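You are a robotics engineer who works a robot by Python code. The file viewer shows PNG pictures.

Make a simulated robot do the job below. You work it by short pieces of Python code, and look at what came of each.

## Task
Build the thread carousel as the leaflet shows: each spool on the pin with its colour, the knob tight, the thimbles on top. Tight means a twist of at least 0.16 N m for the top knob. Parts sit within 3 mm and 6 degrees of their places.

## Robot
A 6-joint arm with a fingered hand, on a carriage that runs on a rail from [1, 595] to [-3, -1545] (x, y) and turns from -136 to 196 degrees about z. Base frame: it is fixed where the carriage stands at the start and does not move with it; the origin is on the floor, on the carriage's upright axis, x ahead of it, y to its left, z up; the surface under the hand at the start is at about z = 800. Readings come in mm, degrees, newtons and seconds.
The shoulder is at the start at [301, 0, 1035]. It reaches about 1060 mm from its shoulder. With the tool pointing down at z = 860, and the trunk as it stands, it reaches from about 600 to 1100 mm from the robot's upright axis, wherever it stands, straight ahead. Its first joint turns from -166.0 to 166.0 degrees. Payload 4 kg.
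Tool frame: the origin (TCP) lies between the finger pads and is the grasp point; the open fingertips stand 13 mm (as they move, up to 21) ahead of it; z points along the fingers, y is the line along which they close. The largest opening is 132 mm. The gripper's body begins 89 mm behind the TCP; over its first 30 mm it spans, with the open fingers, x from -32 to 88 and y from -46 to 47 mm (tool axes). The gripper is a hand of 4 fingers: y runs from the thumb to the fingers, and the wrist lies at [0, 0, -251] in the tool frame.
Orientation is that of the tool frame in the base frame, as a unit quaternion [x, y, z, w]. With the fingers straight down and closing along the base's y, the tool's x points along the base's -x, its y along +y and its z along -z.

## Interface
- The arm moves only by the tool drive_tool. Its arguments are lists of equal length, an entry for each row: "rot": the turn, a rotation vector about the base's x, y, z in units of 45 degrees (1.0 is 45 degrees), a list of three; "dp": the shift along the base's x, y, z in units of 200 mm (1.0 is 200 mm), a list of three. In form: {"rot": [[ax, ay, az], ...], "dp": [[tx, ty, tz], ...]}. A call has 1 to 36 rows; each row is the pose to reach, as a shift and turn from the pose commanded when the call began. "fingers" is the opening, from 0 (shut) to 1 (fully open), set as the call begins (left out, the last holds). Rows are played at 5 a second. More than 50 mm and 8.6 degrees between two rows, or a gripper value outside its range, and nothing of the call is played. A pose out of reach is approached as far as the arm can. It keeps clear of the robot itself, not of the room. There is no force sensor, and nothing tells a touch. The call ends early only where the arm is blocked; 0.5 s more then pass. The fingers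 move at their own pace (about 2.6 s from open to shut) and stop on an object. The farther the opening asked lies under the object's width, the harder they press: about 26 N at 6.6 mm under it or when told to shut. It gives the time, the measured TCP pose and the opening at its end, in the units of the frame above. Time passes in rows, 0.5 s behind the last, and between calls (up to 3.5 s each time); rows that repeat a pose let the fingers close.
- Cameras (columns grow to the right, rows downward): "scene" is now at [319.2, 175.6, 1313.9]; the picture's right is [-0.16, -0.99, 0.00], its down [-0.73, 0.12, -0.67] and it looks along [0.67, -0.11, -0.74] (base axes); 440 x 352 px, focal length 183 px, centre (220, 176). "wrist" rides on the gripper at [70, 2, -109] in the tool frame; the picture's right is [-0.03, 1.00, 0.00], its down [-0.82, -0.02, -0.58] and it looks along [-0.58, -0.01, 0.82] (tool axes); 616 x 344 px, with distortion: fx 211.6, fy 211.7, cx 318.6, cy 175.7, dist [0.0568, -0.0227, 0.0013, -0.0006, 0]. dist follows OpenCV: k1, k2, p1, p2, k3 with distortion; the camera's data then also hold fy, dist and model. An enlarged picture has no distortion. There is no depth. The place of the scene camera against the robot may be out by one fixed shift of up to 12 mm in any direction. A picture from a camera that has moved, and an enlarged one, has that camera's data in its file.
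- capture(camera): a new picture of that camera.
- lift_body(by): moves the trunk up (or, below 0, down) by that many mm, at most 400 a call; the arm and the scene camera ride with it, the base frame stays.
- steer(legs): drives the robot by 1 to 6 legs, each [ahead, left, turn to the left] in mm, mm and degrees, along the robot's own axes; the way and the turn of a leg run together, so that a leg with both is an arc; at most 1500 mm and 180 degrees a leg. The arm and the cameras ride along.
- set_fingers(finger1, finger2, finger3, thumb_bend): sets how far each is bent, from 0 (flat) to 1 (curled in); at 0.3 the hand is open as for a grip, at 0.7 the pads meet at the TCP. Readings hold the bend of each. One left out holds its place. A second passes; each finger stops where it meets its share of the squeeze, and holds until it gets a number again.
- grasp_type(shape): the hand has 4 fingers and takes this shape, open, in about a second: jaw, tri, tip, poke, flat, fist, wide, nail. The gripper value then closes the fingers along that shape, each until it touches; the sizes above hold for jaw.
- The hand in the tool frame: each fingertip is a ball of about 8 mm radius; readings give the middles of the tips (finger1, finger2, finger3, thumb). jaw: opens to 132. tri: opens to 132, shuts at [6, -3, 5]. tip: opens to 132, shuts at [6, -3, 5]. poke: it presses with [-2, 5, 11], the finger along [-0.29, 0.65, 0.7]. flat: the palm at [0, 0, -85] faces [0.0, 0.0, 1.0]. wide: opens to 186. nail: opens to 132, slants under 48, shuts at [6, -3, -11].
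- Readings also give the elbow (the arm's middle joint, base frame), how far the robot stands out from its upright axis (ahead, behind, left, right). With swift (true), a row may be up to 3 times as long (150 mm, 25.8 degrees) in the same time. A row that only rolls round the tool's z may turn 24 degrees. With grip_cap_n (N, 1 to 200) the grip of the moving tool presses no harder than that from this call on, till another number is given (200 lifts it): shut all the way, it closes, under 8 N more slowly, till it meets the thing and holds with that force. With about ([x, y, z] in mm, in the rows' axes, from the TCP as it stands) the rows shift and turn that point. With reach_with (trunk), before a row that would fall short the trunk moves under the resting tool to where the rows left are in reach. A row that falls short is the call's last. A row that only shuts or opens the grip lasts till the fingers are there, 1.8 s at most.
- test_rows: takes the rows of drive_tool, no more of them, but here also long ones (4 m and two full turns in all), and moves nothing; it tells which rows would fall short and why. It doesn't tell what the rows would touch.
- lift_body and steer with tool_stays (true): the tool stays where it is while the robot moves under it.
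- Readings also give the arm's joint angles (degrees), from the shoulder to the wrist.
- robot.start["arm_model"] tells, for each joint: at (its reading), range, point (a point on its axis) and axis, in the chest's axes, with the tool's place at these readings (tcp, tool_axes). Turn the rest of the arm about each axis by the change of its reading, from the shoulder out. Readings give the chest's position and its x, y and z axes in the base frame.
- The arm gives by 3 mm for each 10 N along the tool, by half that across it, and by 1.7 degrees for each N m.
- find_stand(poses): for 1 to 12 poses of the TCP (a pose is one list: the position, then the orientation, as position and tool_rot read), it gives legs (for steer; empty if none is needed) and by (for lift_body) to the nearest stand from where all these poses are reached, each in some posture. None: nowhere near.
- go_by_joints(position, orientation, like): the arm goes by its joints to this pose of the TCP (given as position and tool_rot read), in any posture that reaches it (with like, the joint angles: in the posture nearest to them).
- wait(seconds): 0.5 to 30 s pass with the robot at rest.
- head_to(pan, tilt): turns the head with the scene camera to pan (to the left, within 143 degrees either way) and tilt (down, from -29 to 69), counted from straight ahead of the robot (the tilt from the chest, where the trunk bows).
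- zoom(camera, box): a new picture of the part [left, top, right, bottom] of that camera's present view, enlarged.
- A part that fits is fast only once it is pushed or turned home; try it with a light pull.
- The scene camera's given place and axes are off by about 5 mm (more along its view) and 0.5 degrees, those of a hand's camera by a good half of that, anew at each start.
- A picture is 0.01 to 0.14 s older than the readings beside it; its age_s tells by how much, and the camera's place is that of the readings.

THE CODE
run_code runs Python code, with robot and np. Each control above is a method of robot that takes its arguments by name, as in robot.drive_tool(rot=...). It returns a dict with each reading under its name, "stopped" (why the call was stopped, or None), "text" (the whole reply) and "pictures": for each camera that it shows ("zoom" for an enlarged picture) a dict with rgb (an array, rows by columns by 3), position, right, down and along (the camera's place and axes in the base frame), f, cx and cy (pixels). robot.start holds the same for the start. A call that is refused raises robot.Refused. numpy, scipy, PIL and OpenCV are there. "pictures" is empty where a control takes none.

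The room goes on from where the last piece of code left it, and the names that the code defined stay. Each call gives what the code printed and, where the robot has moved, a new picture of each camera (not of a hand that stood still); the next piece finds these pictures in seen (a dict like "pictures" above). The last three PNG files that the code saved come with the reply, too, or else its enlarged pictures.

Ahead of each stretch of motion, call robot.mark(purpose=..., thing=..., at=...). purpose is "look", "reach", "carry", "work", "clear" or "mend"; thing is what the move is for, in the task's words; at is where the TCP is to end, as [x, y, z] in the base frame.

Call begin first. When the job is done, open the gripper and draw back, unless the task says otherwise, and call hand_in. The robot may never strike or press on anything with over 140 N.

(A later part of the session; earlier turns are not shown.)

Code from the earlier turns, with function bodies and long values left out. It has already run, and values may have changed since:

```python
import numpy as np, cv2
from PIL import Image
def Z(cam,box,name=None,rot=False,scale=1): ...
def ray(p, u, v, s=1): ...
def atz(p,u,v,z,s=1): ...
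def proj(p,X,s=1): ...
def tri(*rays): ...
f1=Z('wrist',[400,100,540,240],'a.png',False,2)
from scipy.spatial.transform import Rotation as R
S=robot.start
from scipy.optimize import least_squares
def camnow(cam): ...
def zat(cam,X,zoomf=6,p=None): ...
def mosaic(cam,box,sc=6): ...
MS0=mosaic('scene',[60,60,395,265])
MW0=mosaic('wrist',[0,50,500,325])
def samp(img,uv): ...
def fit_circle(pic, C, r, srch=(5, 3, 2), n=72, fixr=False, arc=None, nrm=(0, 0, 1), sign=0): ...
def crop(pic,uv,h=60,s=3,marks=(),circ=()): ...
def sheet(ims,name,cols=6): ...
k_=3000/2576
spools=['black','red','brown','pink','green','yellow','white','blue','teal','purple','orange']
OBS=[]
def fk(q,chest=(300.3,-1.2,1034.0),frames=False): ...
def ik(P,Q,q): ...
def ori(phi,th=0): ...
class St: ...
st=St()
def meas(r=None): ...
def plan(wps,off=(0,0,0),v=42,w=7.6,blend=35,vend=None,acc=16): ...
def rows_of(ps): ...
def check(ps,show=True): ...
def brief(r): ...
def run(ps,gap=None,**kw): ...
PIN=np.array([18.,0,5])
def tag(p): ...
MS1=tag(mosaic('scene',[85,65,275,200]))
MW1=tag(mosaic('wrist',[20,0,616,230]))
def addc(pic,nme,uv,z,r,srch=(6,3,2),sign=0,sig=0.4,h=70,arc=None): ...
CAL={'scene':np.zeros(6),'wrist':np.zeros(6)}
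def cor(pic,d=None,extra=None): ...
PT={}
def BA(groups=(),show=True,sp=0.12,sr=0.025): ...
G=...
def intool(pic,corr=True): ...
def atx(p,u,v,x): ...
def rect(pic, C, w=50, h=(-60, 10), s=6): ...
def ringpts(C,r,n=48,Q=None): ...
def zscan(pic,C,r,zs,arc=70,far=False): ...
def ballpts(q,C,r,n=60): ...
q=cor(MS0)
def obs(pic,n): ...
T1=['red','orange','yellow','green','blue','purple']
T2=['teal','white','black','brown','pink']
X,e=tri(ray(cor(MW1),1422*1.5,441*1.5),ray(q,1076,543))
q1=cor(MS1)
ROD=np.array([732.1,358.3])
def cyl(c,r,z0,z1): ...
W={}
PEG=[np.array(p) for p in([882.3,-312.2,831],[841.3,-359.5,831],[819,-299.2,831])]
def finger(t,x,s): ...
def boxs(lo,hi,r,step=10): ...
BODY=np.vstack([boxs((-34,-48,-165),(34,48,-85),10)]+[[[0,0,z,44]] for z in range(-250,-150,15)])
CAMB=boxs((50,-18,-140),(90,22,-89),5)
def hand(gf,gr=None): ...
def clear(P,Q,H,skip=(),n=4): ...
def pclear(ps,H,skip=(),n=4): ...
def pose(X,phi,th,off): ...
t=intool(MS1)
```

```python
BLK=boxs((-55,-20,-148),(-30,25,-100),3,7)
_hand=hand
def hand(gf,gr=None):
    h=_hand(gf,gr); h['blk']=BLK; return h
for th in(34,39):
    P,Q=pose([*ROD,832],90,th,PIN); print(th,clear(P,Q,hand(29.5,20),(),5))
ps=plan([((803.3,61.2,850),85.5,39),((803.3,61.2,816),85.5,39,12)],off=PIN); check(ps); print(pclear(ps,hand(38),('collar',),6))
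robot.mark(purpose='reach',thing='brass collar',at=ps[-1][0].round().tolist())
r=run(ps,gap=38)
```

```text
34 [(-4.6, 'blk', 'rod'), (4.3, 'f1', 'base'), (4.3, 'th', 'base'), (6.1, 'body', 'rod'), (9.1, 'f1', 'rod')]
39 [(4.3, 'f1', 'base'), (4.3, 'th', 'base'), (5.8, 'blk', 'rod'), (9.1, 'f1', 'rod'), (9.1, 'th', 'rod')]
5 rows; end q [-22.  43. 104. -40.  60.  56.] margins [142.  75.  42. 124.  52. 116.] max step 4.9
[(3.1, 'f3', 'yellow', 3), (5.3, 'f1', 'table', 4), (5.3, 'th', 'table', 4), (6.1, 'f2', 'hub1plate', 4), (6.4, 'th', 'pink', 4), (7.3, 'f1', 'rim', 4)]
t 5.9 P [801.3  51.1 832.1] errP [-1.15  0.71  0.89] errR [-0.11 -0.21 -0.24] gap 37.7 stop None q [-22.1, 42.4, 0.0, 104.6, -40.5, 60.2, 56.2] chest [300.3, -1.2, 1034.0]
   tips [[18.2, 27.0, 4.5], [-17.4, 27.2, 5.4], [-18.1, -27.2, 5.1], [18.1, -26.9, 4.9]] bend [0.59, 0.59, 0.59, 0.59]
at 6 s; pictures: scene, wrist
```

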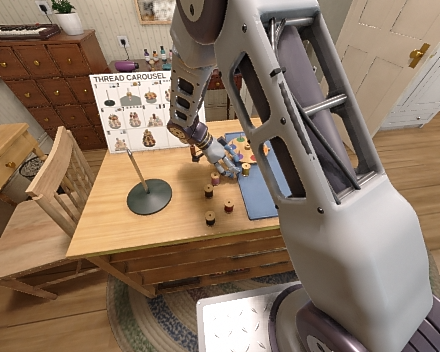

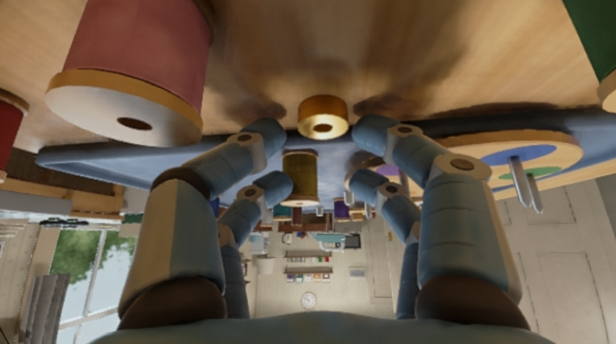

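```python
LOG=[]
def logpose():
    p=camnow('wrist'); P,Q=meas(); LOG.append(dict(cp=np.array(p['position']),cR=R.from_matrix(np.stack([p['right'],p['down'],p['along']],1)),P=P,Q=Q,cmdP=st.P.copy(),cmdQ=st.Q,q=st.r['joint angles'])); return p
for pic,cm,qq in((MW0,MW0['tool'],S['joint angles']),(MW1,pose((812,57,905),90,35,PIN),[-20.4, 32.2, 0.0, 104.8, -37.4, 62.5, 44.2])):
    LOG.append(dict(cp=np.array(pic['position']),cR=R.from_matrix(np.stack([pic['right'],pic['down'],pic['along']],1)),P=pic['tool'][0],Q=pic['tool'][1],cmdP=cm[0],cmdQ=cm[1],q=qq))
pw=logpose()
def showlog(L):
  for l in L:
    Pk,Qk=fk(np.array(l['q']))
    print(*[(Q.inv().apply(l['cp']-P).round(2),(Q.inv()*l['cR']).as_rotvec(degrees=True).round(2)) for P,Q in((l['P'],l['Q']),(l['cmdP'],l['cmdQ']),(Pk,Qk))])
showlog(LOG)
MW2=tag(mosaic('wrist',[30,60,600,240]))
Image.fromarray(MW2['rgb']).resize((MW2['rgb'].shape[1]*2//3,MW2['rgb'].shape[0]*2//3),Image.LANCZOS).save('w.png')
q=cor(MW2)
ims=[crop(MW2,proj(q,PT['collar'])[0],250,1.2,[proj(q,ringpts(PT['collar'],14.7)),proj(q,ringpts(PT['collar']-[0,0,12],14.7))]),crop(MW2,proj(q,PT['pink'])[0],500,0.6,[proj(q,ringpts(PT['pink'],15.3)),proj(q,ringpts(PT['pink'],3.5))])]
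sheet(ims,'a.png')
```

```text
(array([  68.79,    3.94, -108.8 ]), array([-27.3 , -28.1 ,  88.31])) (array([  68.79,    3.94, -108.8 ]), array([-27.3 , -28.1 ,  88.31])) (array([  68.56,    4.3 , -109.66]), array([-27.33, -28.06,  88.21]))
(array([  69.51,    2.88, -109.71]), array([-27.52, -28.09,  88.27])) (array([  69.85,    2.7 , -109.07]), array([-27.46, -28.26,  88.46])) (array([  69.47,    2.68, -110.68]), array([-27.45, -28.09,  88.19]))
(array([  68.52,    3.29, -109.25]), array([-27.47, -28.06,  88.24])) (array([  68.6 ,    2.43, -110.22]), array([-27.5 , -28.21,  88.54])) (array([  69.65,    3.37, -111.01]), array([-27.51, -28.02,  88.23]))
at 6 s; pictures: a.png
```

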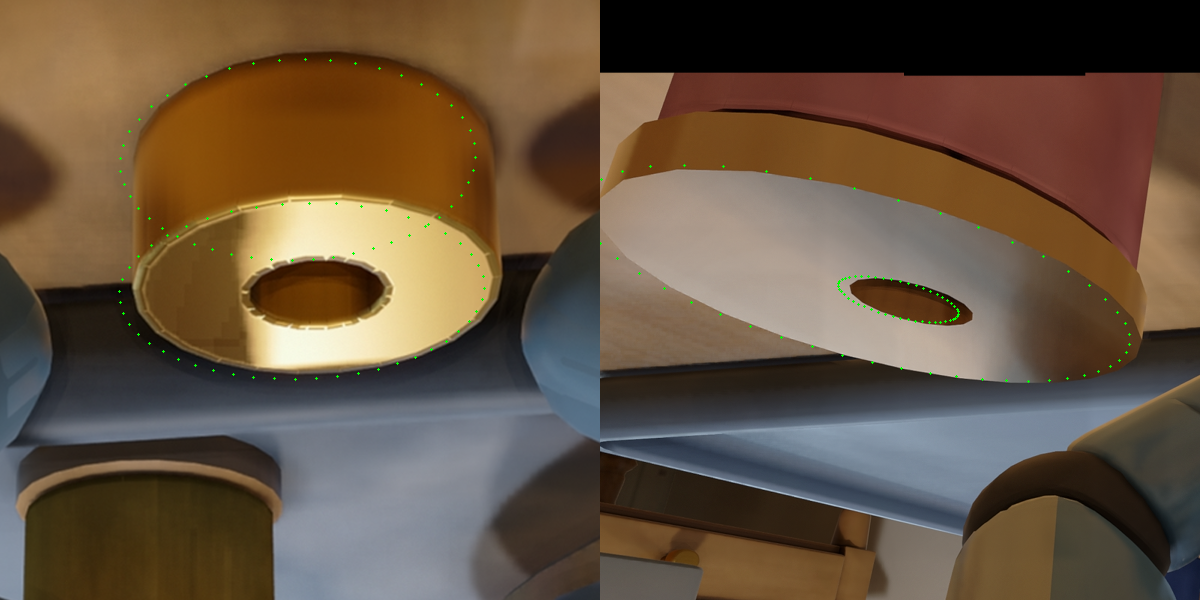

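View /workdir/runs/start0/w.png

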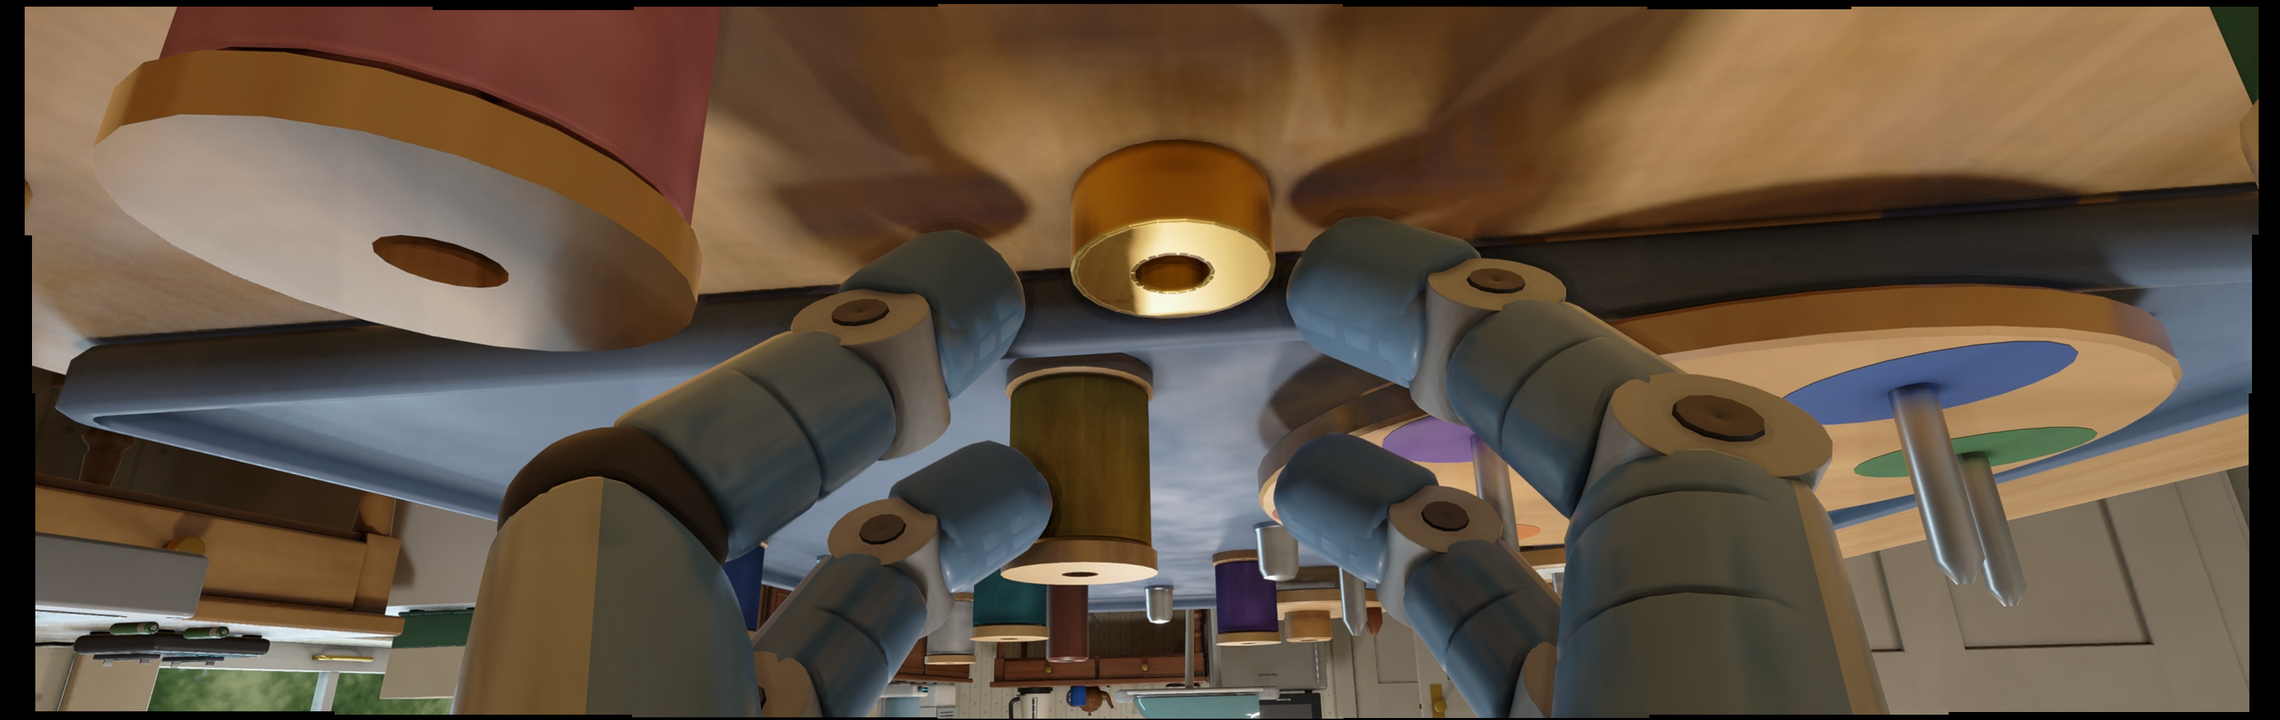

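```python
def addp(pic,nme,r,srch=(8,4,2),sign=0,sig=0.5,h=70,arc=None,C=None,fixr=False):
    q=cor(pic); C,r,e,pts=fit_circle(q,PT[nme] if C is None else C,r,srch=srch,sign=sign,arc=arc,fixr=fixr)
    uv=proj(q,C)[0]
    OBS[:]=[o for o in OBS if not(o[0] is pic and o[1]==nme)]
    OBS.append((pic,nme,uv[0],uv[1],sig)); print(pic['cam'],nme,C.round(2),round(r,2),round(e,2))
    ims.append(crop(pic,uv,h,100/h,[pts[::2]])); return C,r
ims=[]
addc(MW2,'pink',np.array((440,261))*1.5,843.6,3.55,srch=(10,5,3),sign=1,sig=1.5,h=150)
addc(MW2,'collar',np.array((1173,273))*1.5,814.4,5.4,srch=(6,3),sign=1,sig=1,h=100)
addc(MW2,'yellow',np.array((1079,574))*1.5,850,3.55,srch=(2,2),sign=1,sig=1,h=50)
addp(MW2,'d_blue',18.9,h=250,sig=1.5)
addp(MW2,'d_green',18.9,h=250,sig=1.5)
addp(MW2,'purple',15.3,h=70,sig=1,srch=(3,2))
addc(MW1,'collar',np.array((1143,76))*1.5,814.4,5.9,srch=(5,3),sig=1,h=100)
sheet(ims,'a.png',4)
BA(G,show=['rodtip','rodfoot','collar','pink','yellow','d_blue'],sp=0.4,sr=0.06)
```

```text
wrist pink [760.7 124.9 843.6] 3.65 0.21
wrist collar [807.1  61.8 814.4] 5.4 0.3
wrist yellow [783.9  10.  850. ] 3.48 0.21
wrist d_blue [920.96  32.43 828.12] 18.85 0.24
wrist d_green [964.7  -14.22 828.12] 18.71 0.32
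wrist purple [ 813.73 -219.92  850.11] 15.52 0.12
wrist collar [805.7  61.2 814.4] 5.59 0.67
scene [-1.24 -9.   -1.22 -0.3  -0.25 -0.16] [1.84 2.46 1.98 0.08 0.17 0.13]
wrist [-2.57 -0.03  0.27  0.01 -0.1   0.26] [1.24 2.28 1.89 0.06 0.14 0.13]
views [[-0.02, 0.02, -0.02, -0.01, -0.0, -0.0], [-0.49, 0.05, -0.18, -0.03, 0.01, -0.02], [0.44, -0.07, 0.22, 0.04, -0.01, 0.03]]
rms 0.3 outliers []
collar [803.87  60.79 813.72] [1.19 1.24 2.7 ]
d_blue [921.21  31.33 827.91] [1.47 1.45 2.72]
pink [758.21 125.76 843.71] [1.14 1.18 2.68]
rodfoot [732.13 357.93 822.63] [2.42 1.82 4.08]
rodtip [ 732.26  357.92 1011.98] [2.49 1.86 3.31]
yellow [780.07   8.47 849.73] [1.15 1.13 2.68]
at 6 s; pictures: a.png
```

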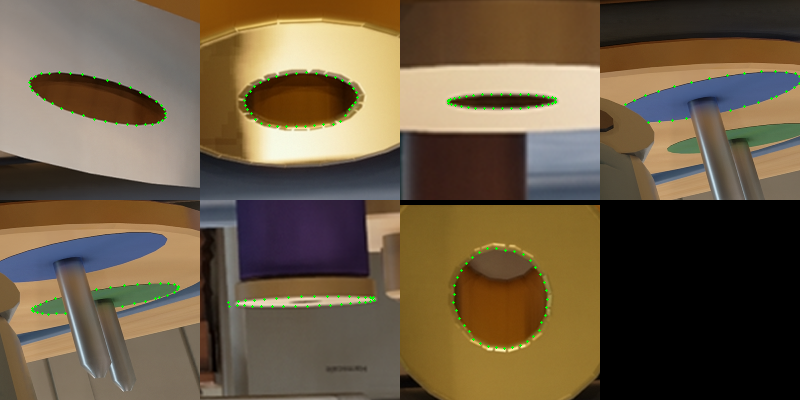

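```python
def mount():
    p=np.mean([l['Q'].inv().apply(l['cp']-l['P']) for l in LOG],0); Rm=R.concatenate([l['Q'].inv()*l['cR'] for l in LOG]).mean()
    d=CAL['wrist']; return p+Rm.apply(d[:3]), Rm*R.from_rotvec(np.radians(d[3:]))
def tpic(pic,P=None):
    # picture posed as if the TCP stood exactly at the commanded place (true orientation)
    q=cor(pic); mp,mR=mount(); Qt=R.from_matrix(np.stack([q['right'],q['down'],q['along']],1))*mR.inv()
    q['position']=(st.P if P is None else P)+Qt.apply(mp); q['Qt']=Qt; return q
print(mount()[0])
t=tpic(MW2); dz=t['position']-cor(MW2)['position']; print('shift',dz)
for z in(814,815):
    C,rr,e,_=fit_circle(t,atz(t,*obs(MW2,'collar'),z),14.75,srch=(8,4,2),arc=(180,360)); print(C.round(2),rr,e)
    C,rr,e,_=fit_circle(t,atz(t,*obs(MW2,'collar'),z),5.4,srch=(4,2),sign=1); print(C.round(2),rr,e)
print(PT['collar']+dz-np.array([0.44,0,0]), st.P+t['Qt'].apply(PIN))
```

```text
[  68.87326761    0.79467989 -109.02168417]
shift [ 1.15180789 -0.36971255 -1.17671193]
[805.72  63.23 814.  ] 14.506392343965244 0.19357663667759978
[805.7  63.2 814. ] 5.332971135467199 0.2796848033638334
[805.85  65.1  815.  ] 14.257963444609143 0.19358022787416923
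[805.82  65.06 815.  ] 5.2406976305597945 0.2729444465458567
[804.58103832  60.41818336 812.54042819] [803.38972163  61.16479957 815.9803262 ]
at 6 s; pictures: none, as the robot has not moved
```

```python
ps=plan([((805.2,60.6,810.5),85.5,39,4)],off=PIN)
r=run(ps)
def hold(n=2): return [(st.P.copy(),st.Q,st.phi,st.th)]*n
r=run(hold(2),gap=22,grip_cap_n=10)
pw=logpose()
def wz(name='a.png',box=(240,70,400,160),s=2):
    z=robot.zoom(camera='wrist',box=list(box))['pictures']['zoom']; z['cam']='wrist'; tag(z)
    if name: Image.fromarray(z['rgb']).resize((616*s,z['rgb'].shape[0]*s),Image.LANCZOS).save(name)
    return z
z=wz()
```

```text
t 6.6 P [803.2  49.8 826.4] errP [-1.15  0.01  0.69] errR [-0.18 -0.13 -0.26] gap 37.7 stop None q [-22.0, 43.2, 0.0, 104.1, -40.7, 59.8, 56.3] chest [300.4, -1.2, 1033.9]
   tips [[18.2, 27.0, 4.5], [-17.4, 27.2, 5.4], [-18.1, -27.2, 5.1], [18.1, -26.9, 4.9]] bend [0.59, 0.59, 0.59, 0.59]
t 8.1 P [803.3  49.9 826.7] errP [-1.05  0.11  0.99] errR [-0.21 -0.26 -0.14] gap 21.5 stop None q [-22.0, 43.2, 0.0, 104.2, -40.7, 59.8, 56.4] chest [300.3, -1.2, 1034.0]
   tips [[18.7, 20.0, 4.9], [-17.9, 7.0, 1.7], [-18.0, -8.9, 0.3], [17.5, -19.2, 4.3]] bend [0.63, 0.71, 0.71, 0.63]
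at 8 s; pictures: scene, wrist, a.png
```

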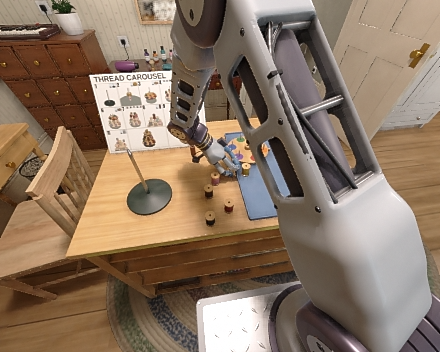

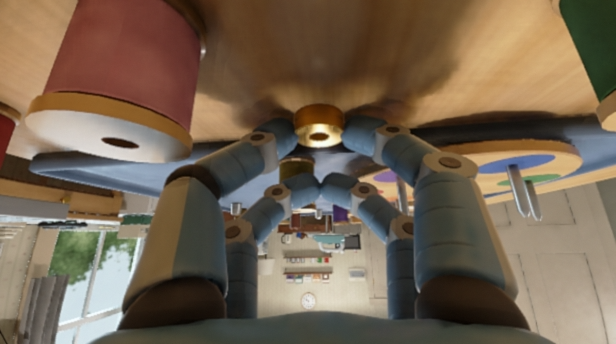

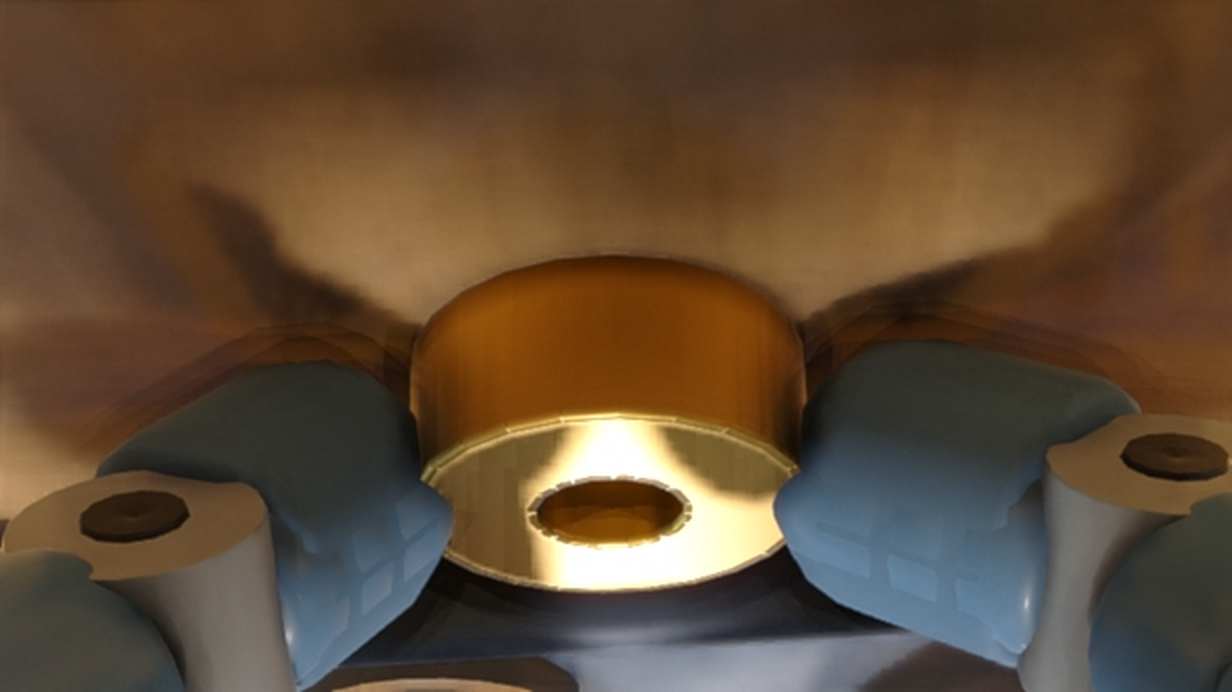

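```python
z0=z
robot.mark(purpose='carry',thing='brass collar',at=[730,347,848])
r=run(plan([((805.2,60.6,822),85.5,39,6)],off=PIN))
pw=logpose(); z=wz()
```

```text
t 9.0 P [804.4  50.9 838.2] errP [0.05 1.11 0.99] errR [-0.13 -0.18 -0.16] gap 22.3 stop None q [-22.0, 42.0, 0.0, 104.2, -40.3, 60.7, 55.4] chest [300.4, -1.2, 1034.0]
   tips [[18.7, 20.0, 4.9], [-17.8, 9.0, 1.1], [-17.8, -8.9, 0.7], [17.5, -19.2, 4.3]] bend [0.63, 0.71, 0.71, 0.63]
at 9 s; pictures: scene, wrist, a.png
```

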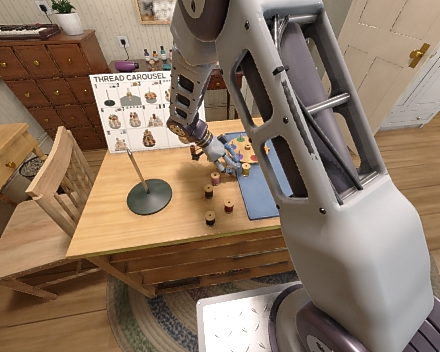

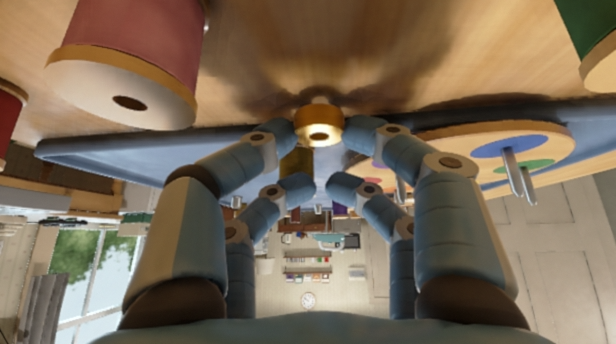

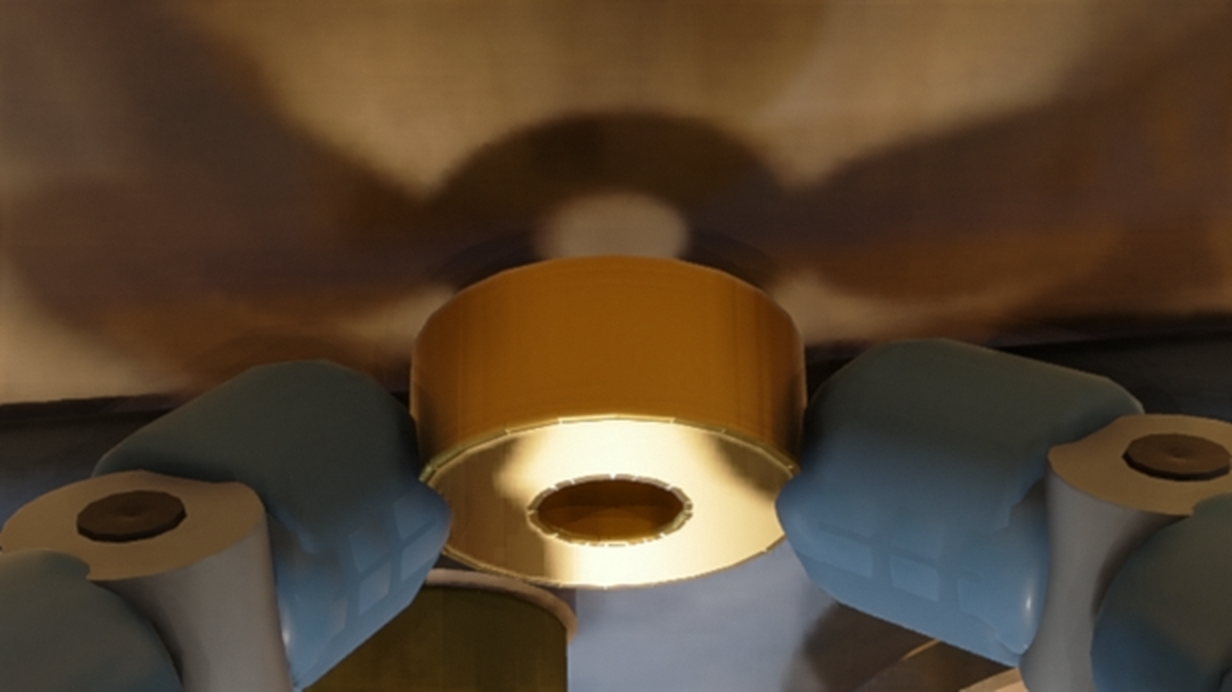

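```python
W.pop('collar',None)
ps=plan([((805,62,890),86,39),((775,180,1045),93,39),((*ROD,1045),100,39),((*ROD,1034),100,39,8)],off=PIN,blend=60); check(ps); print(pclear(ps[1:],hand(24,0),(),6))
r=run(ps)
pw=logpose(); z=wz(box=(240,30,400,160))
```

```text
14 rows; end q [-51.  37.  76. -28.  95.  46.] margins [113.  77.  43. 124.  19. 118.] max step 4.2
[(18.3, 'f1', 'rod', 12), (18.3, 'th', 'rod', 12), (29.2, 'f3', 'yellow', 0), (32.3, 'th', 'yellow', 0), (33.9, 'f2', 'yellow', 0), (38.5, 'th', 'pink', 0)]
t 12.3 P [ 734.8  347.5 1049.9] errP [ 0.82 -0.12  0.69] errR [-0.22 -0.15 -0.4 ] gap 24.2 stop None q [-51.1, 36.7, 0.0, 75.8, -28.4, 95.2, 45.9] chest [300.4, -1.2, 1034.0]
   tips [[18.4, 21.3, 5.8], [-17.5, 16.9, 3.6], [-18.0, -16.5, 4.1], [17.7, -20.6, 5.2]] bend [0.62, 0.65, 0.65, 0.63]
at 12 s; pictures: scene, wrist, a.png
```

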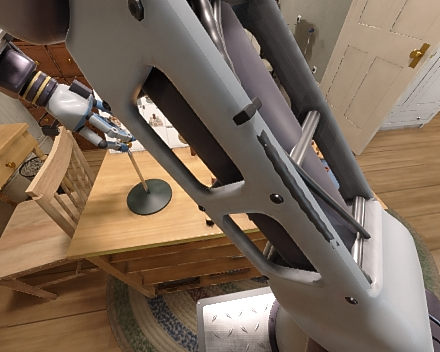

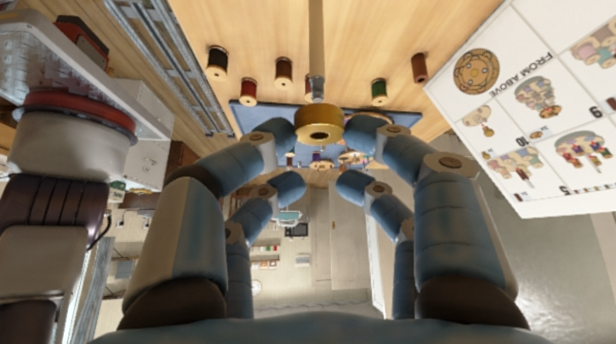

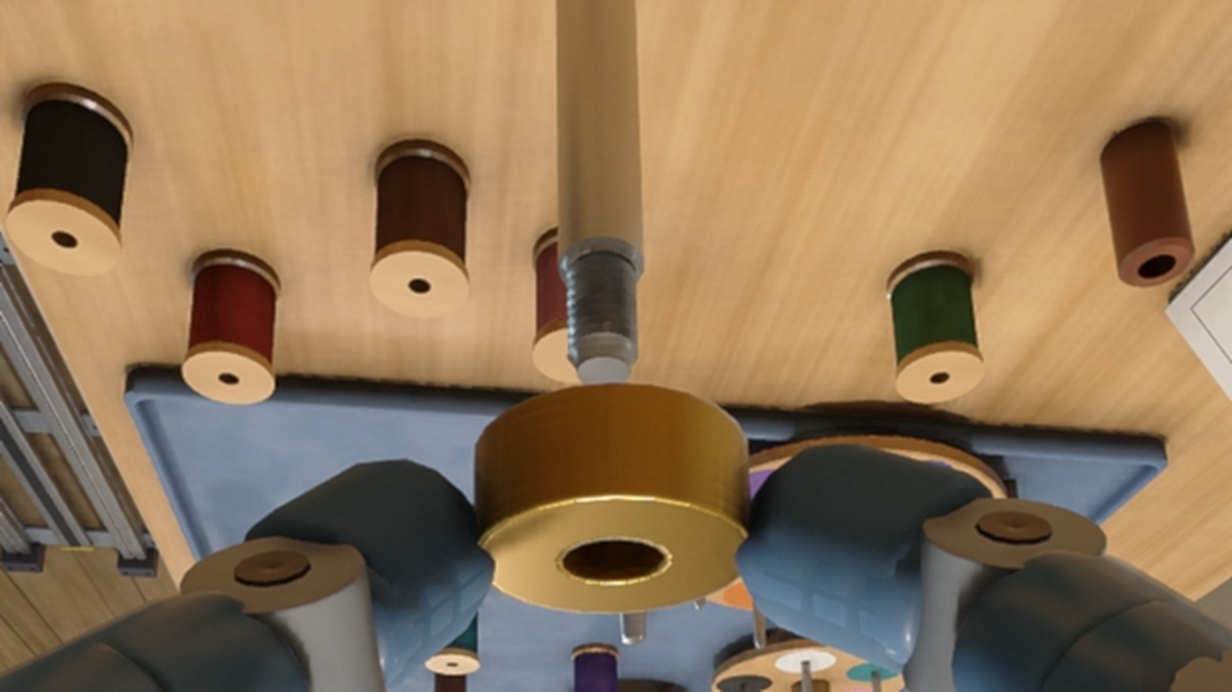

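```python
MW3=tag(mosaic('wrist',[200,0,440,180]))
MS3=tag(mosaic('scene',[40,70,180,220]))
ims=[]
for n in('black','red','brown','green'): addp(MW3,n,3.5,srch=(6,3,2),sign=1)
addp(MW3,'sleeveL',5.4,srch=(6,3,2),sign=1)
sheet(ims,'c.png')
BA(G,show=['rodtip','rodfoot'],sp=0.4,sr=0.06)
q=cor(MW3)
Image.fromarray(crop(MW3,proj(q,[*ROD,1018])[0],300,1.6,[proj(q,ringpts(PT['rodtip'],2.85,24))])).save('a.png')
Image.fromarray(MS3['rgb']).save('b.png')
```

```text
wrist black [600.42 164.82 843.7 ] 3.52 0.05
wrist red [636.33 100.05 843.7 ] 3.46 0.04
wrist brown [703.45 157.   843.7 ] 3.5 0.03
wrist green [887.49 130.18 843.7 ] 3.44 0.05
wrist sleeveL [927.43 198.02 847.54] 5.38 0.08
scene [-0.62 -6.74 -1.65 -0.27 -0.31 -0.23] [1.68 2.34 1.9  0.07 0.14 0.1 ]
wrist [-2.47 -2.17  0.51 -0.01 -0.02  0.19] [1.22 2.19 1.88 0.05 0.11 0.09]
views [[0.04, 0.1, -0.14, -0.02, -0.02, -0.02], [0.16, 0.21, 0.23, -0.03, 0.04, -0.01], [-0.78, -0.3, -0.28, -0.01, 0.0, -0.01], [0.27, -0.06, 0.2, 0.06, -0.02, 0.05]]
rms 0.31 outliers []
rodfoot [731.35 358.92 819.96] [2.31 1.61 4.  ]
rodtip [ 731.55  358.97 1009.82] [2.37 1.63 3.26]
at 12 s; pictures: c.png, a.png, b.png
```

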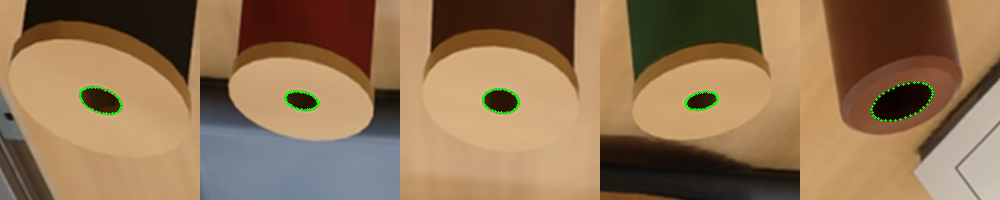

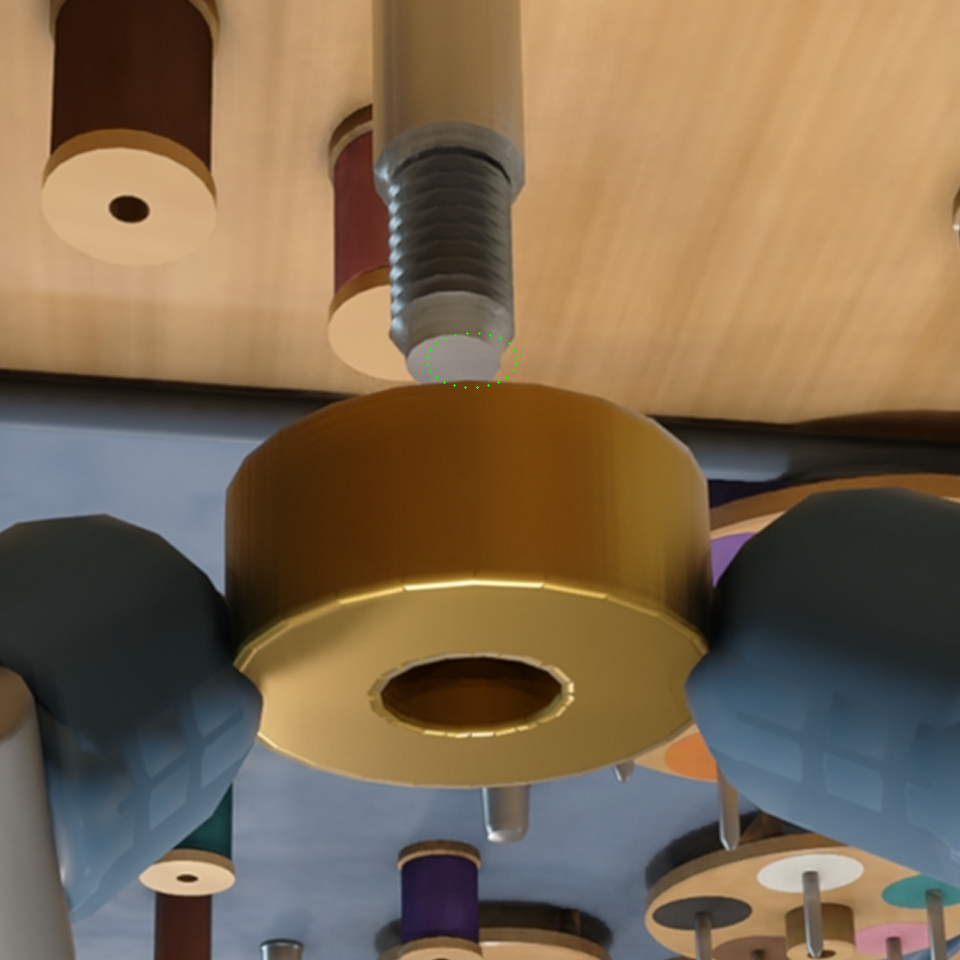

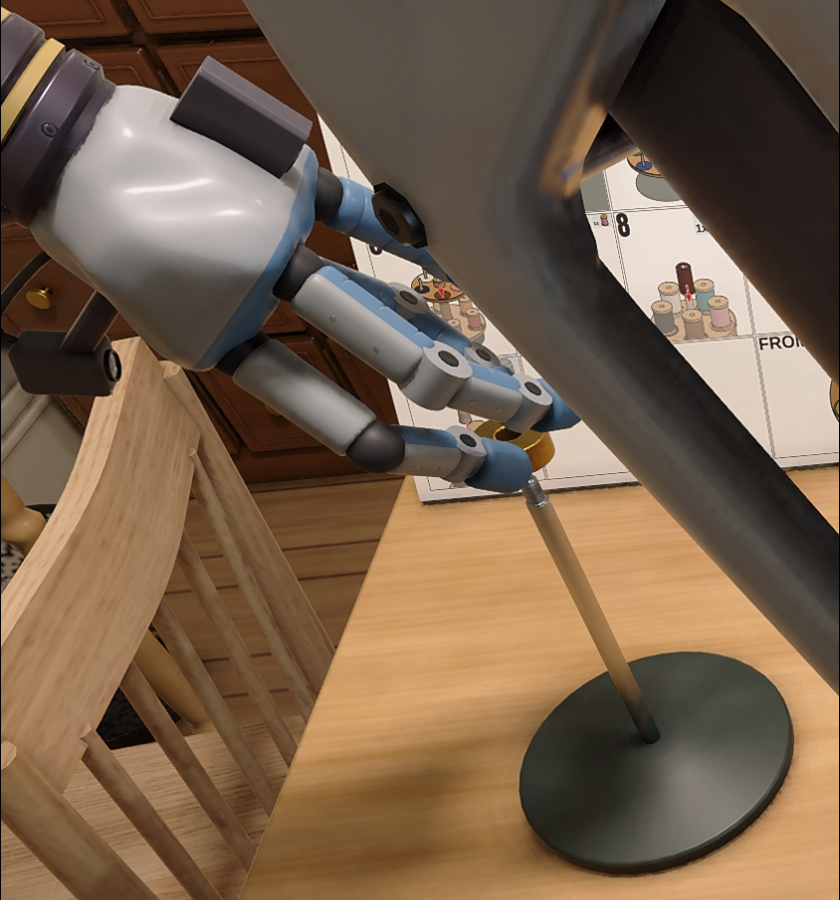

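```python
ims=[]
addp(MW3,'rodtip',2.85,srch=(12,6,3,2),arc=(330,570),sig=1.5,C=PT['rodtip']+[-1,0,0])
BA(G,show=['rodtip','rodfoot','collar','pink','yellow'],sp=0.4,sr=0.06)
def edgepts(pic,X,T,s,sign=0,cen=None):
    img=pic.get('_f')
    if img is None: img=cv2.GaussianBlur(pic['rgb'].astype(np.float32),(0,0),0.7); pic['_f']=img
    uv=proj(pic,X); t=proj(pic,X+0.01*T)-uv; N=np.stack([t[:,1],-t[:,0]],1); N/=np.linalg.norm(N,axis=1)[:,None]
    if cen is not None: N*=np.sign(((uv-proj(pic,cen))*N).sum(1))[:,None]
    k=np.arange(-s-1,s+1.01,0.25); pr=samp(img,uv[:,None]+k[None,:,None]*N[:,None]); d=pr[:,8:]-pr[:,:-8]; kk=k[4:-4]
    g=np.linalg.norm(d,axis=2) if sign==0 else np.maximum(0,sign*d.sum(2))/1.7
    i=g.argmax(1); gm=g.max(1); w=np.maximum(g-0.6*gm[:,None],0)*(np.abs(kk[None]-kk[i][:,None])<2.5)
    pts=uv+((w*kk).sum(1)/np.maximum(w.sum(1),1e-9))[:,None]*N; H,W_=img.shape[:2]
    ok=(gm>max(4,0.2*np.median(gm)))&(uv[:,0]>2)&(uv[:,1]>2)&(uv[:,0]<W_-3)&(uv[:,1]<H-3)
    return pts,N,ok
def fit_rev(pic,C,rings,sides=(),tilt=(0,0),srch=(8,4,2),free=(1,1,1,1,1),tprior=6):
    """rings: (r,z,a0,a1,sign), angles from the side facing the camera; sides: (r,z0,z1) silhouettes. Returns top centre, tilt rotvec(deg), rms, points"""
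    x=np.r_[np.array(C,float),tilt]; d=pic['position']-x[:3]; az=np.arctan2(d[1],d[0]); free=np.array(free,bool)
    def model(x):
        Q=R.from_rotvec(np.radians([x[3],x[4],0])); out=[]
        for r_,z,a0,a1,sg in rings:
            a=az+np.radians(np.linspace(a0,a1,max(8,int(abs(a1-a0)/5))))
            out.append((x[:3]+Q.apply(np.stack([r_*np.cos(a),r_*np.sin(a),0*a+z],1)),Q.apply(np.stack([-np.sin(a),np.cos(a),0*a],1)),sg,x[:3]+Q.apply([0,0,z])))
        o=Q.inv().apply(pic['position']-x[:3])
        for r_,z0,z1 in sides:
            b=np.arccos(min(1,r_/np.hypot(o[0],o[1]))); zz=np.linspace(z0,z1,12)
            for s_ in(-1,1):
                a=np.arctan2(o[1],o[0])+s_*b
                out.append((x[:3]+Q.apply(np.stack([r_*np.cos(a)+0*zz,r_*np.sin(a)+0*zz,zz],1)),np.tile(Q.apply([0,0,1.]),(12,1)),0,None))
        return out
    for s in srch:
        E=[edgepts(pic,X,T,s,sg,c) for X,T,sg,c in model(x)]
        def res(y):
            xx=x.copy(); xx[free]=y
            return np.concatenate([((proj(pic,m[0])-e[0])*e[1]).sum(1)[e[2]] for m,e in zip(model(xx),E)]+[xx[3:]/tprior*0.3])
        so=least_squares(res,x[free],loss='cauchy',f_scale=0.7 if s<5 else 2); x[free]=so.x
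    return x[:3].copy(),x[3:].copy(),round(float(np.median(np.abs(so.fun))),2),np.vstack([e[0][e[2]] for e in E]),np.vstack([proj(pic,m[0]) for m in model(x)])
COL=[(14.3,0,130,230,0),(14.5,-0.2,-50,50,0),(14.6,-11.8,-60,60,0),(5.35,-0.45,110,250,1)]
for pic,P in((z0,None),(MW3,None)):
    t=tpic(pic); C,tl,e,pts,mp=fit_rev(t,st.P+t['Qt'].apply(PIN)+[0,0,2.5],COL,[(14.8,-10,-6)],srch=(12,8,4,2))
    print(C.round(2),tl.round(2),e,t['Qt'].inv().apply(C-st.P).round(2)); ims.append(crop(pic,proj(t,C-[0,0,5])[0],200,1.5,[mp]))
sheet(ims,'a.png',3)
t=tpic(MW3); print('shift',t['position']-cor(MW3)['position'], 'rod tip',atz(t,*obs(MW3,'rodtip'),PT['rodtip'][2]+(t['position']-cor(MW3)['position'])[2]))
t1,t3=intool(MS1),intool(MS3)
print('block',tri(ray(t1,848,260),ray(t3,207,57)),tri(ray(t1,886,312),ray(t3,311,119)))
```

```text
wrist rodtip [ 730.41  358.51 1009.82] 2.99 0.14
scene [-0.54 -6.66 -1.79 -0.28 -0.32 -0.25] [1.67 2.31 1.89 0.07 0.14 0.09]
wrist [-2.42 -2.35  0.52 -0.01 -0.02  0.17] [1.23 2.19 1.9  0.05 0.11 0.08]
views [[0.02, 0.06, -0.12, -0.02, -0.02, -0.02], [0.2, 0.27, 0.21, -0.02, 0.03, -0.0], [-0.82, -0.33, -0.3, -0.01, 0.0, -0.01], [0.26, -0.06, 0.21, 0.05, -0.01, 0.04]]
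rms 0.31 outliers [('wrist', 'purple', [2.0, 0.1])]
collar [803.9   60.85 810.8 ] [1.16 1.17 2.57]
pink [757.84 125.97 840.92] [1.11 1.13 2.57]
rodfoot [731.08 358.91 819.86] [2.27 1.61 3.95]
rodtip [ 730.7   358.75 1010.23] [1.13 1.34 2.59]
yellow [780.13   8.28 847.  ] [1.13 1.11 2.59]
[ 734.51  359.99 1034.6 ] [1.96 0.06] 0.68 [18.81 -0.56  3.56]
[ 731.14  363.16 1039.22] [3.89 1.65] 1.03 [18.55 -0.21 -2.28]
shift [ 0.56400642 -0.13561748  0.06091324] rod tip [ 730.87520756  359.25530876 1010.29026011]
block (array([ -49.79521148,    6.05391389, -133.19252714]), [0.36, 0.36]) (array([ -52.3478593 ,   -1.09928226, -103.28609772]), [1.75, 1.75])
at 12 s; pictures: a.png
```

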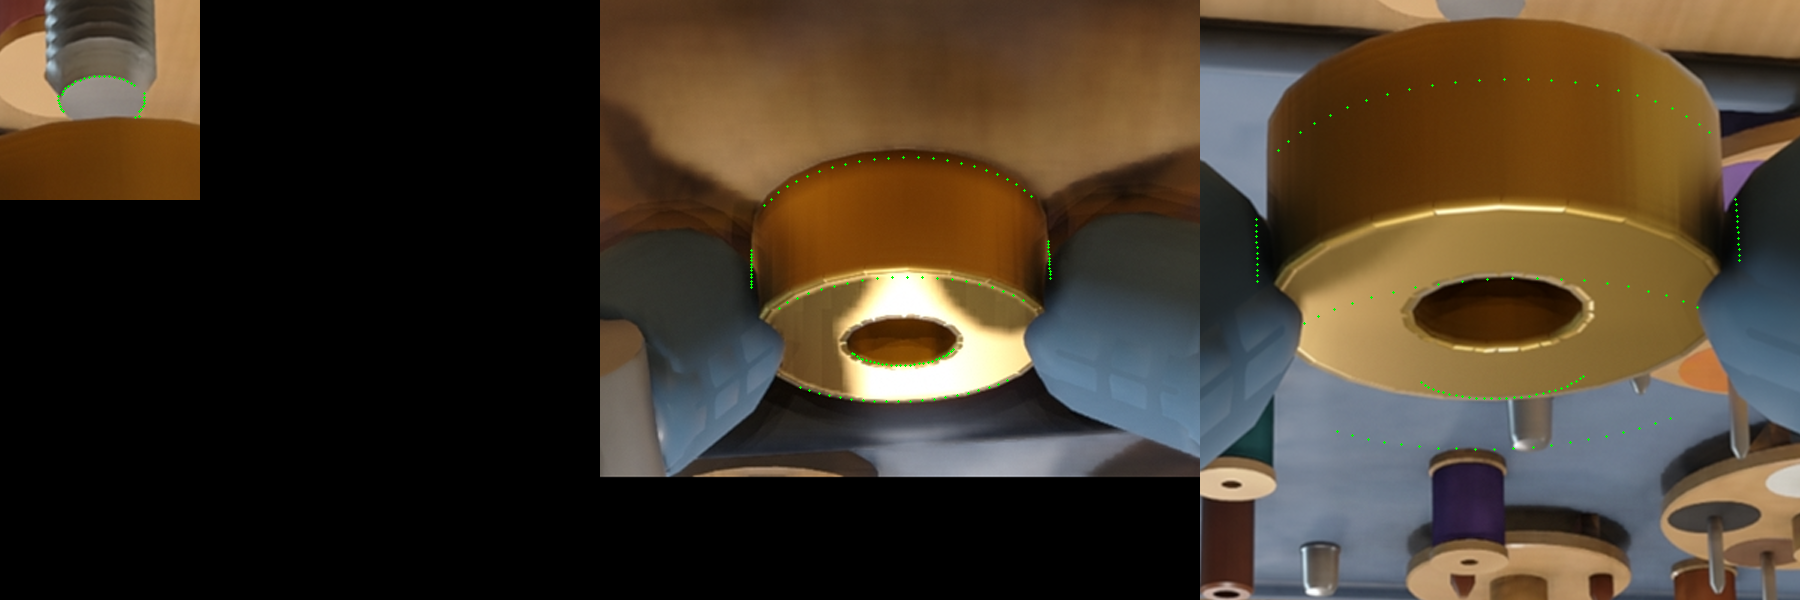

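```python
ims=[]
COL=[(14.6,-0.1,130,230,0),(14.3,0,-50,50,0),(14.7,-12,-60,60,0),(5.35,-0.45,110,250,1)]
for pic in(z0,MW3):
    t=tpic(pic); C0=st.P+t['Qt'].apply([20.5,-0.6,3.8]); C,tl,e,pts,mp=fit_rev(t,C0,COL,[(14.8,-11,-7)],srch=(14,8,4,2))
    print(C.round(2),tl.round(2),e,t['Qt'].inv().apply(C-st.P).round(2),'bottom',(C+R.from_rotvec(np.radians([*tl,0])).apply([0,0,-12])).round(2)); ims.append(crop(pic,proj(t,C-[0,0,5])[0],200 if pic is MW3 else 130,1.5 if pic is MW3 else 2.3,[mp]))
sheet(ims,'a.png',3)
showlog(LOG); print(mount()[0])
```

```text
[ 734.59  360.47 1034.54] [0.88 0.31] 0.63 [19.22 -0.52  3.31] bottom [ 734.53  360.65 1022.54]
[ 731.68  358.66 1032.85] [0.72 0.49] 0.51 [19.09 -0.43  5.52] bottom [ 731.58  358.82 1020.85]
(array([  68.79,    3.94, -108.8 ]), array([-27.3 , -28.1 ,  88.31])) (array([  68.79,    3.94, -108.8 ]), array([-27.3 , -28.1 ,  88.31])) (array([  68.56,    4.3 , -109.66]), array([-27.33, -28.06,  88.21]))
(array([  69.51,    2.88, -109.71]), array([-27.52, -28.09,  88.27])) (array([  69.85,    2.7 , -109.07]), array([-27.46, -28.26,  88.46])) (array([  69.47,    2.68, -110.68]), array([-27.45, -28.09,  88.19]))
(array([  68.52,    3.29, -109.25]), array([-27.47, -28.06,  88.24])) (array([  68.6 ,    2.43, -110.22]), array([-27.5 , -28.21,  88.54])) (array([  69.65,    3.37, -111.01]), array([-27.51, -28.02,  88.23]))
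(array([  70.09,    2.58, -110.42]), array([-27.14, -28.05,  88.29])) (array([  69.85,    1.62, -110.97]), array([-27.34, -28.19,  88.56])) (array([  70.04,    2.34, -111.87]), array([-27.36, -28.08,  88.29]))
(array([  69.15,    2.05, -109.85]), array([-27.36, -27.98,  88.13])) (array([  69.62,    2.22, -111.17]), array([-27.45, -28.11,  88.37])) (array([  69.87,    2.86, -111.93]), array([-27.41, -28.06,  88.2 ]))
(array([  70.41,    1.51, -109.17]), array([-27.35, -28.2 ,  88.13])) (array([  70.23,    3.08, -109.22]), array([-27.35, -28.63,  88.4 ])) (array([  70.11,    2.59, -110.87]), array([-27.39, -28.2 ,  88.31]))
[  71.08950566    0.3246095  -107.75033752]
at 12 s; pictures: a.png
```

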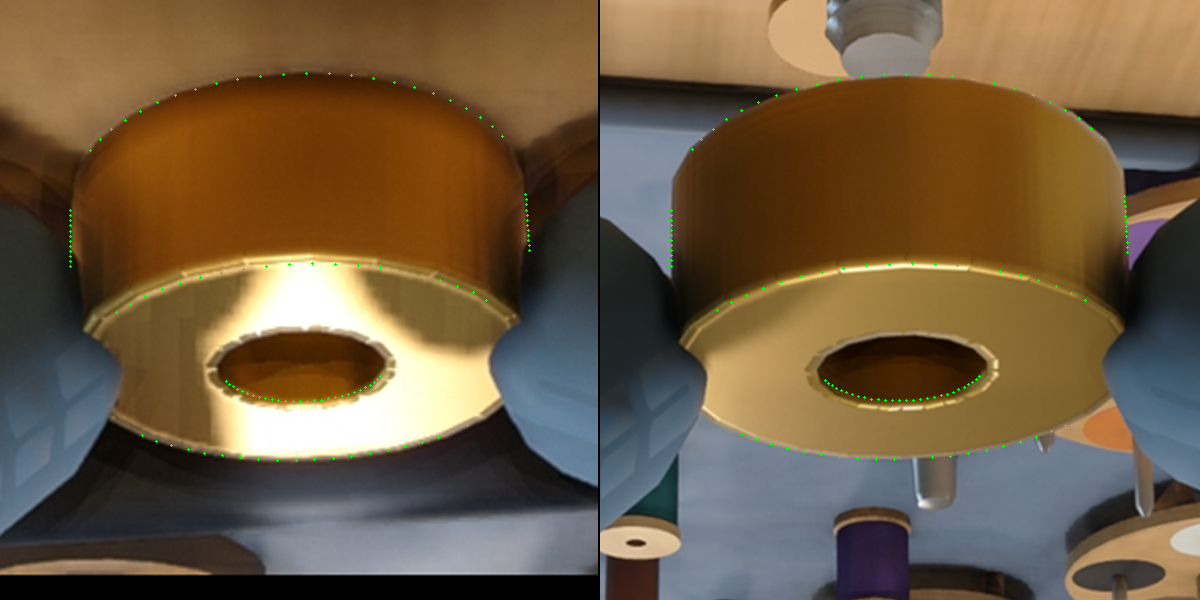

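```python
def cur(off): return st.P+st.Q.apply(off)
X=cur(PIN)+[-0.7,0.5,0]
ps=plan([(X+[0,0,-6],100,39,5),(X+[0,0,-42],100,39,6)],off=PIN,blend=3); r=run(ps)
pw=logpose(); z=wz(box=(240,60,400,190))
t=tpic(z); C,tl,e,pts,mp=fit_rev(t,st.P+t['Qt'].apply([19.1,-0.4,5.5]),COL[1:3],[(14.8,-11,-7)],srch=(10,6,4,2)); print(C.round(2),tl.round(2),e,t['Qt'].inv().apply(C-st.P).round(2))
```

```text
t 14.4 P [ 733.2  347.9 1007.2] errP [-0.08 -0.22 -0.01] errR [-0.05 -0.05 -0.17] gap 21.5 stop None q [-51.2, 38.4, 0.0, 79.2, -28.2, 90.5, 48.3] chest [300.4, -1.2, 1034.0]
   tips [[18.4, 21.3, 5.8], [-18.0, 16.1, 4.1], [-18.5, -15.3, 3.6], [18.0, -19.9, 6.1]] bend [0.62, 0.65, 0.66, 0.64]
[731.05 359.3  990.85] [ 0.45 -0.15] 0.2 [19.16 -0.32  5.53]
at 14 s; pictures: scene, wrist, a.png
```

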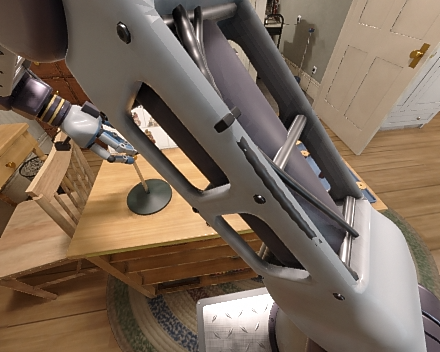

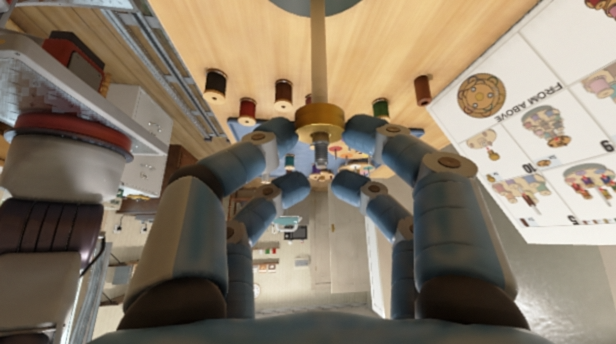

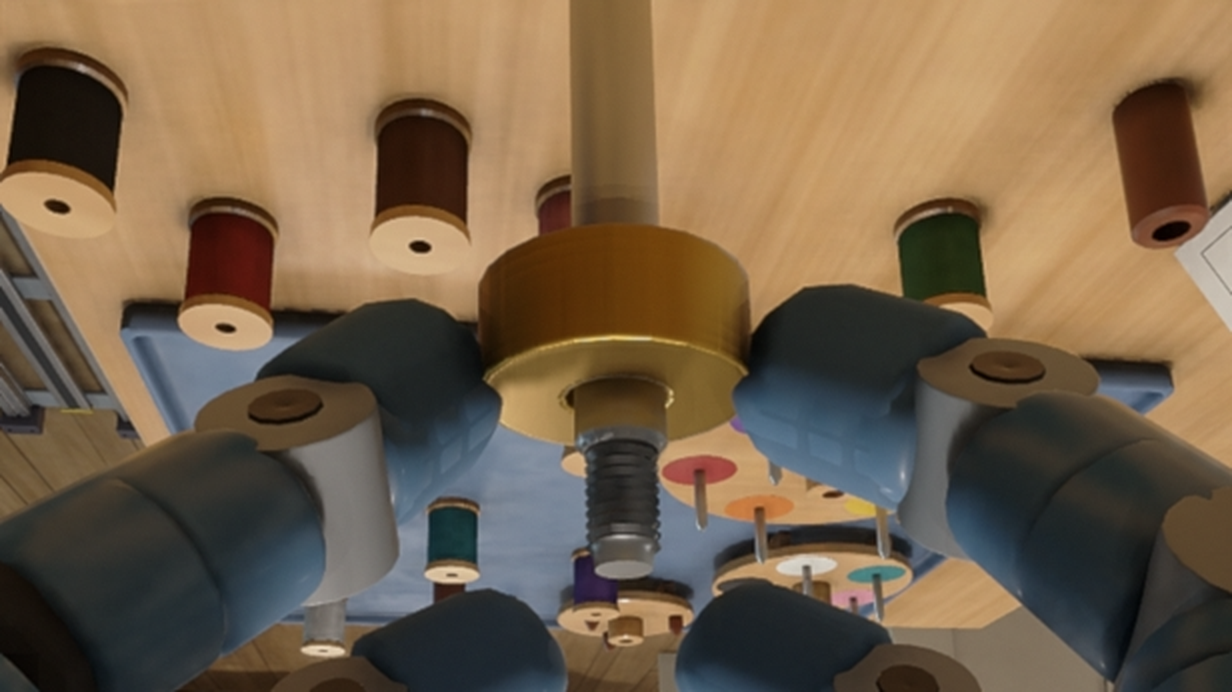

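```python
f1['cam']='wrist'
print('chair post',tri(ray(cor(f1),905,280,2),ray(cor(MS0),52,428)), 'rail corner',tri(ray(cor(f1),997,322,2),ray(cor(MS0),18,400)))
# shift the world model to the new calibration
DZ=PT['pink'][2]-843.56; print(DZ)
for k in W: W[k]=[(c[0],c[1],c[2],c[3]+DZ,c[4]+DZ) for c in W[k]]
ROD=np.array([730.8,358.9]); W['rod']=[cyl(ROD,5,800,1010.3)]
BLK=boxs((-54,-14,-140),(-30,14,-100),2,6)
X=cur(PIN)
ps=plan([(X+[0,0,-140],100,39,20),(X+[0,0,-158.3],100,39,6)],off=PIN); check(ps); print(pclear(ps,hand(24,15),(),6))
```

```text
chair post (array([ 535.30538047,  322.35975182, 1189.57716022]), [5.25, 5.25]) rail corner (array([ 535.90712289,  324.97549282, 1194.88739477]), [6.12, 6.12])
-2.642075570487009
10 rows; end q [-51.  50.  84. -29.  76.  56.] margins [113.  68.  63. 135.  26. 116.] max step 2.0
[(5.7, 'th', 'rod', 0), (5.9, 'blk', 'rod', 5), (6.9, 'f1', 'rod', 0), (8.5, 'f1', 'base', 9), (8.6, 'th', 'base', 9), (15.1, 'body', 'rod', 4)]
at 14 s; pictures: none, as the robot has not moved
```

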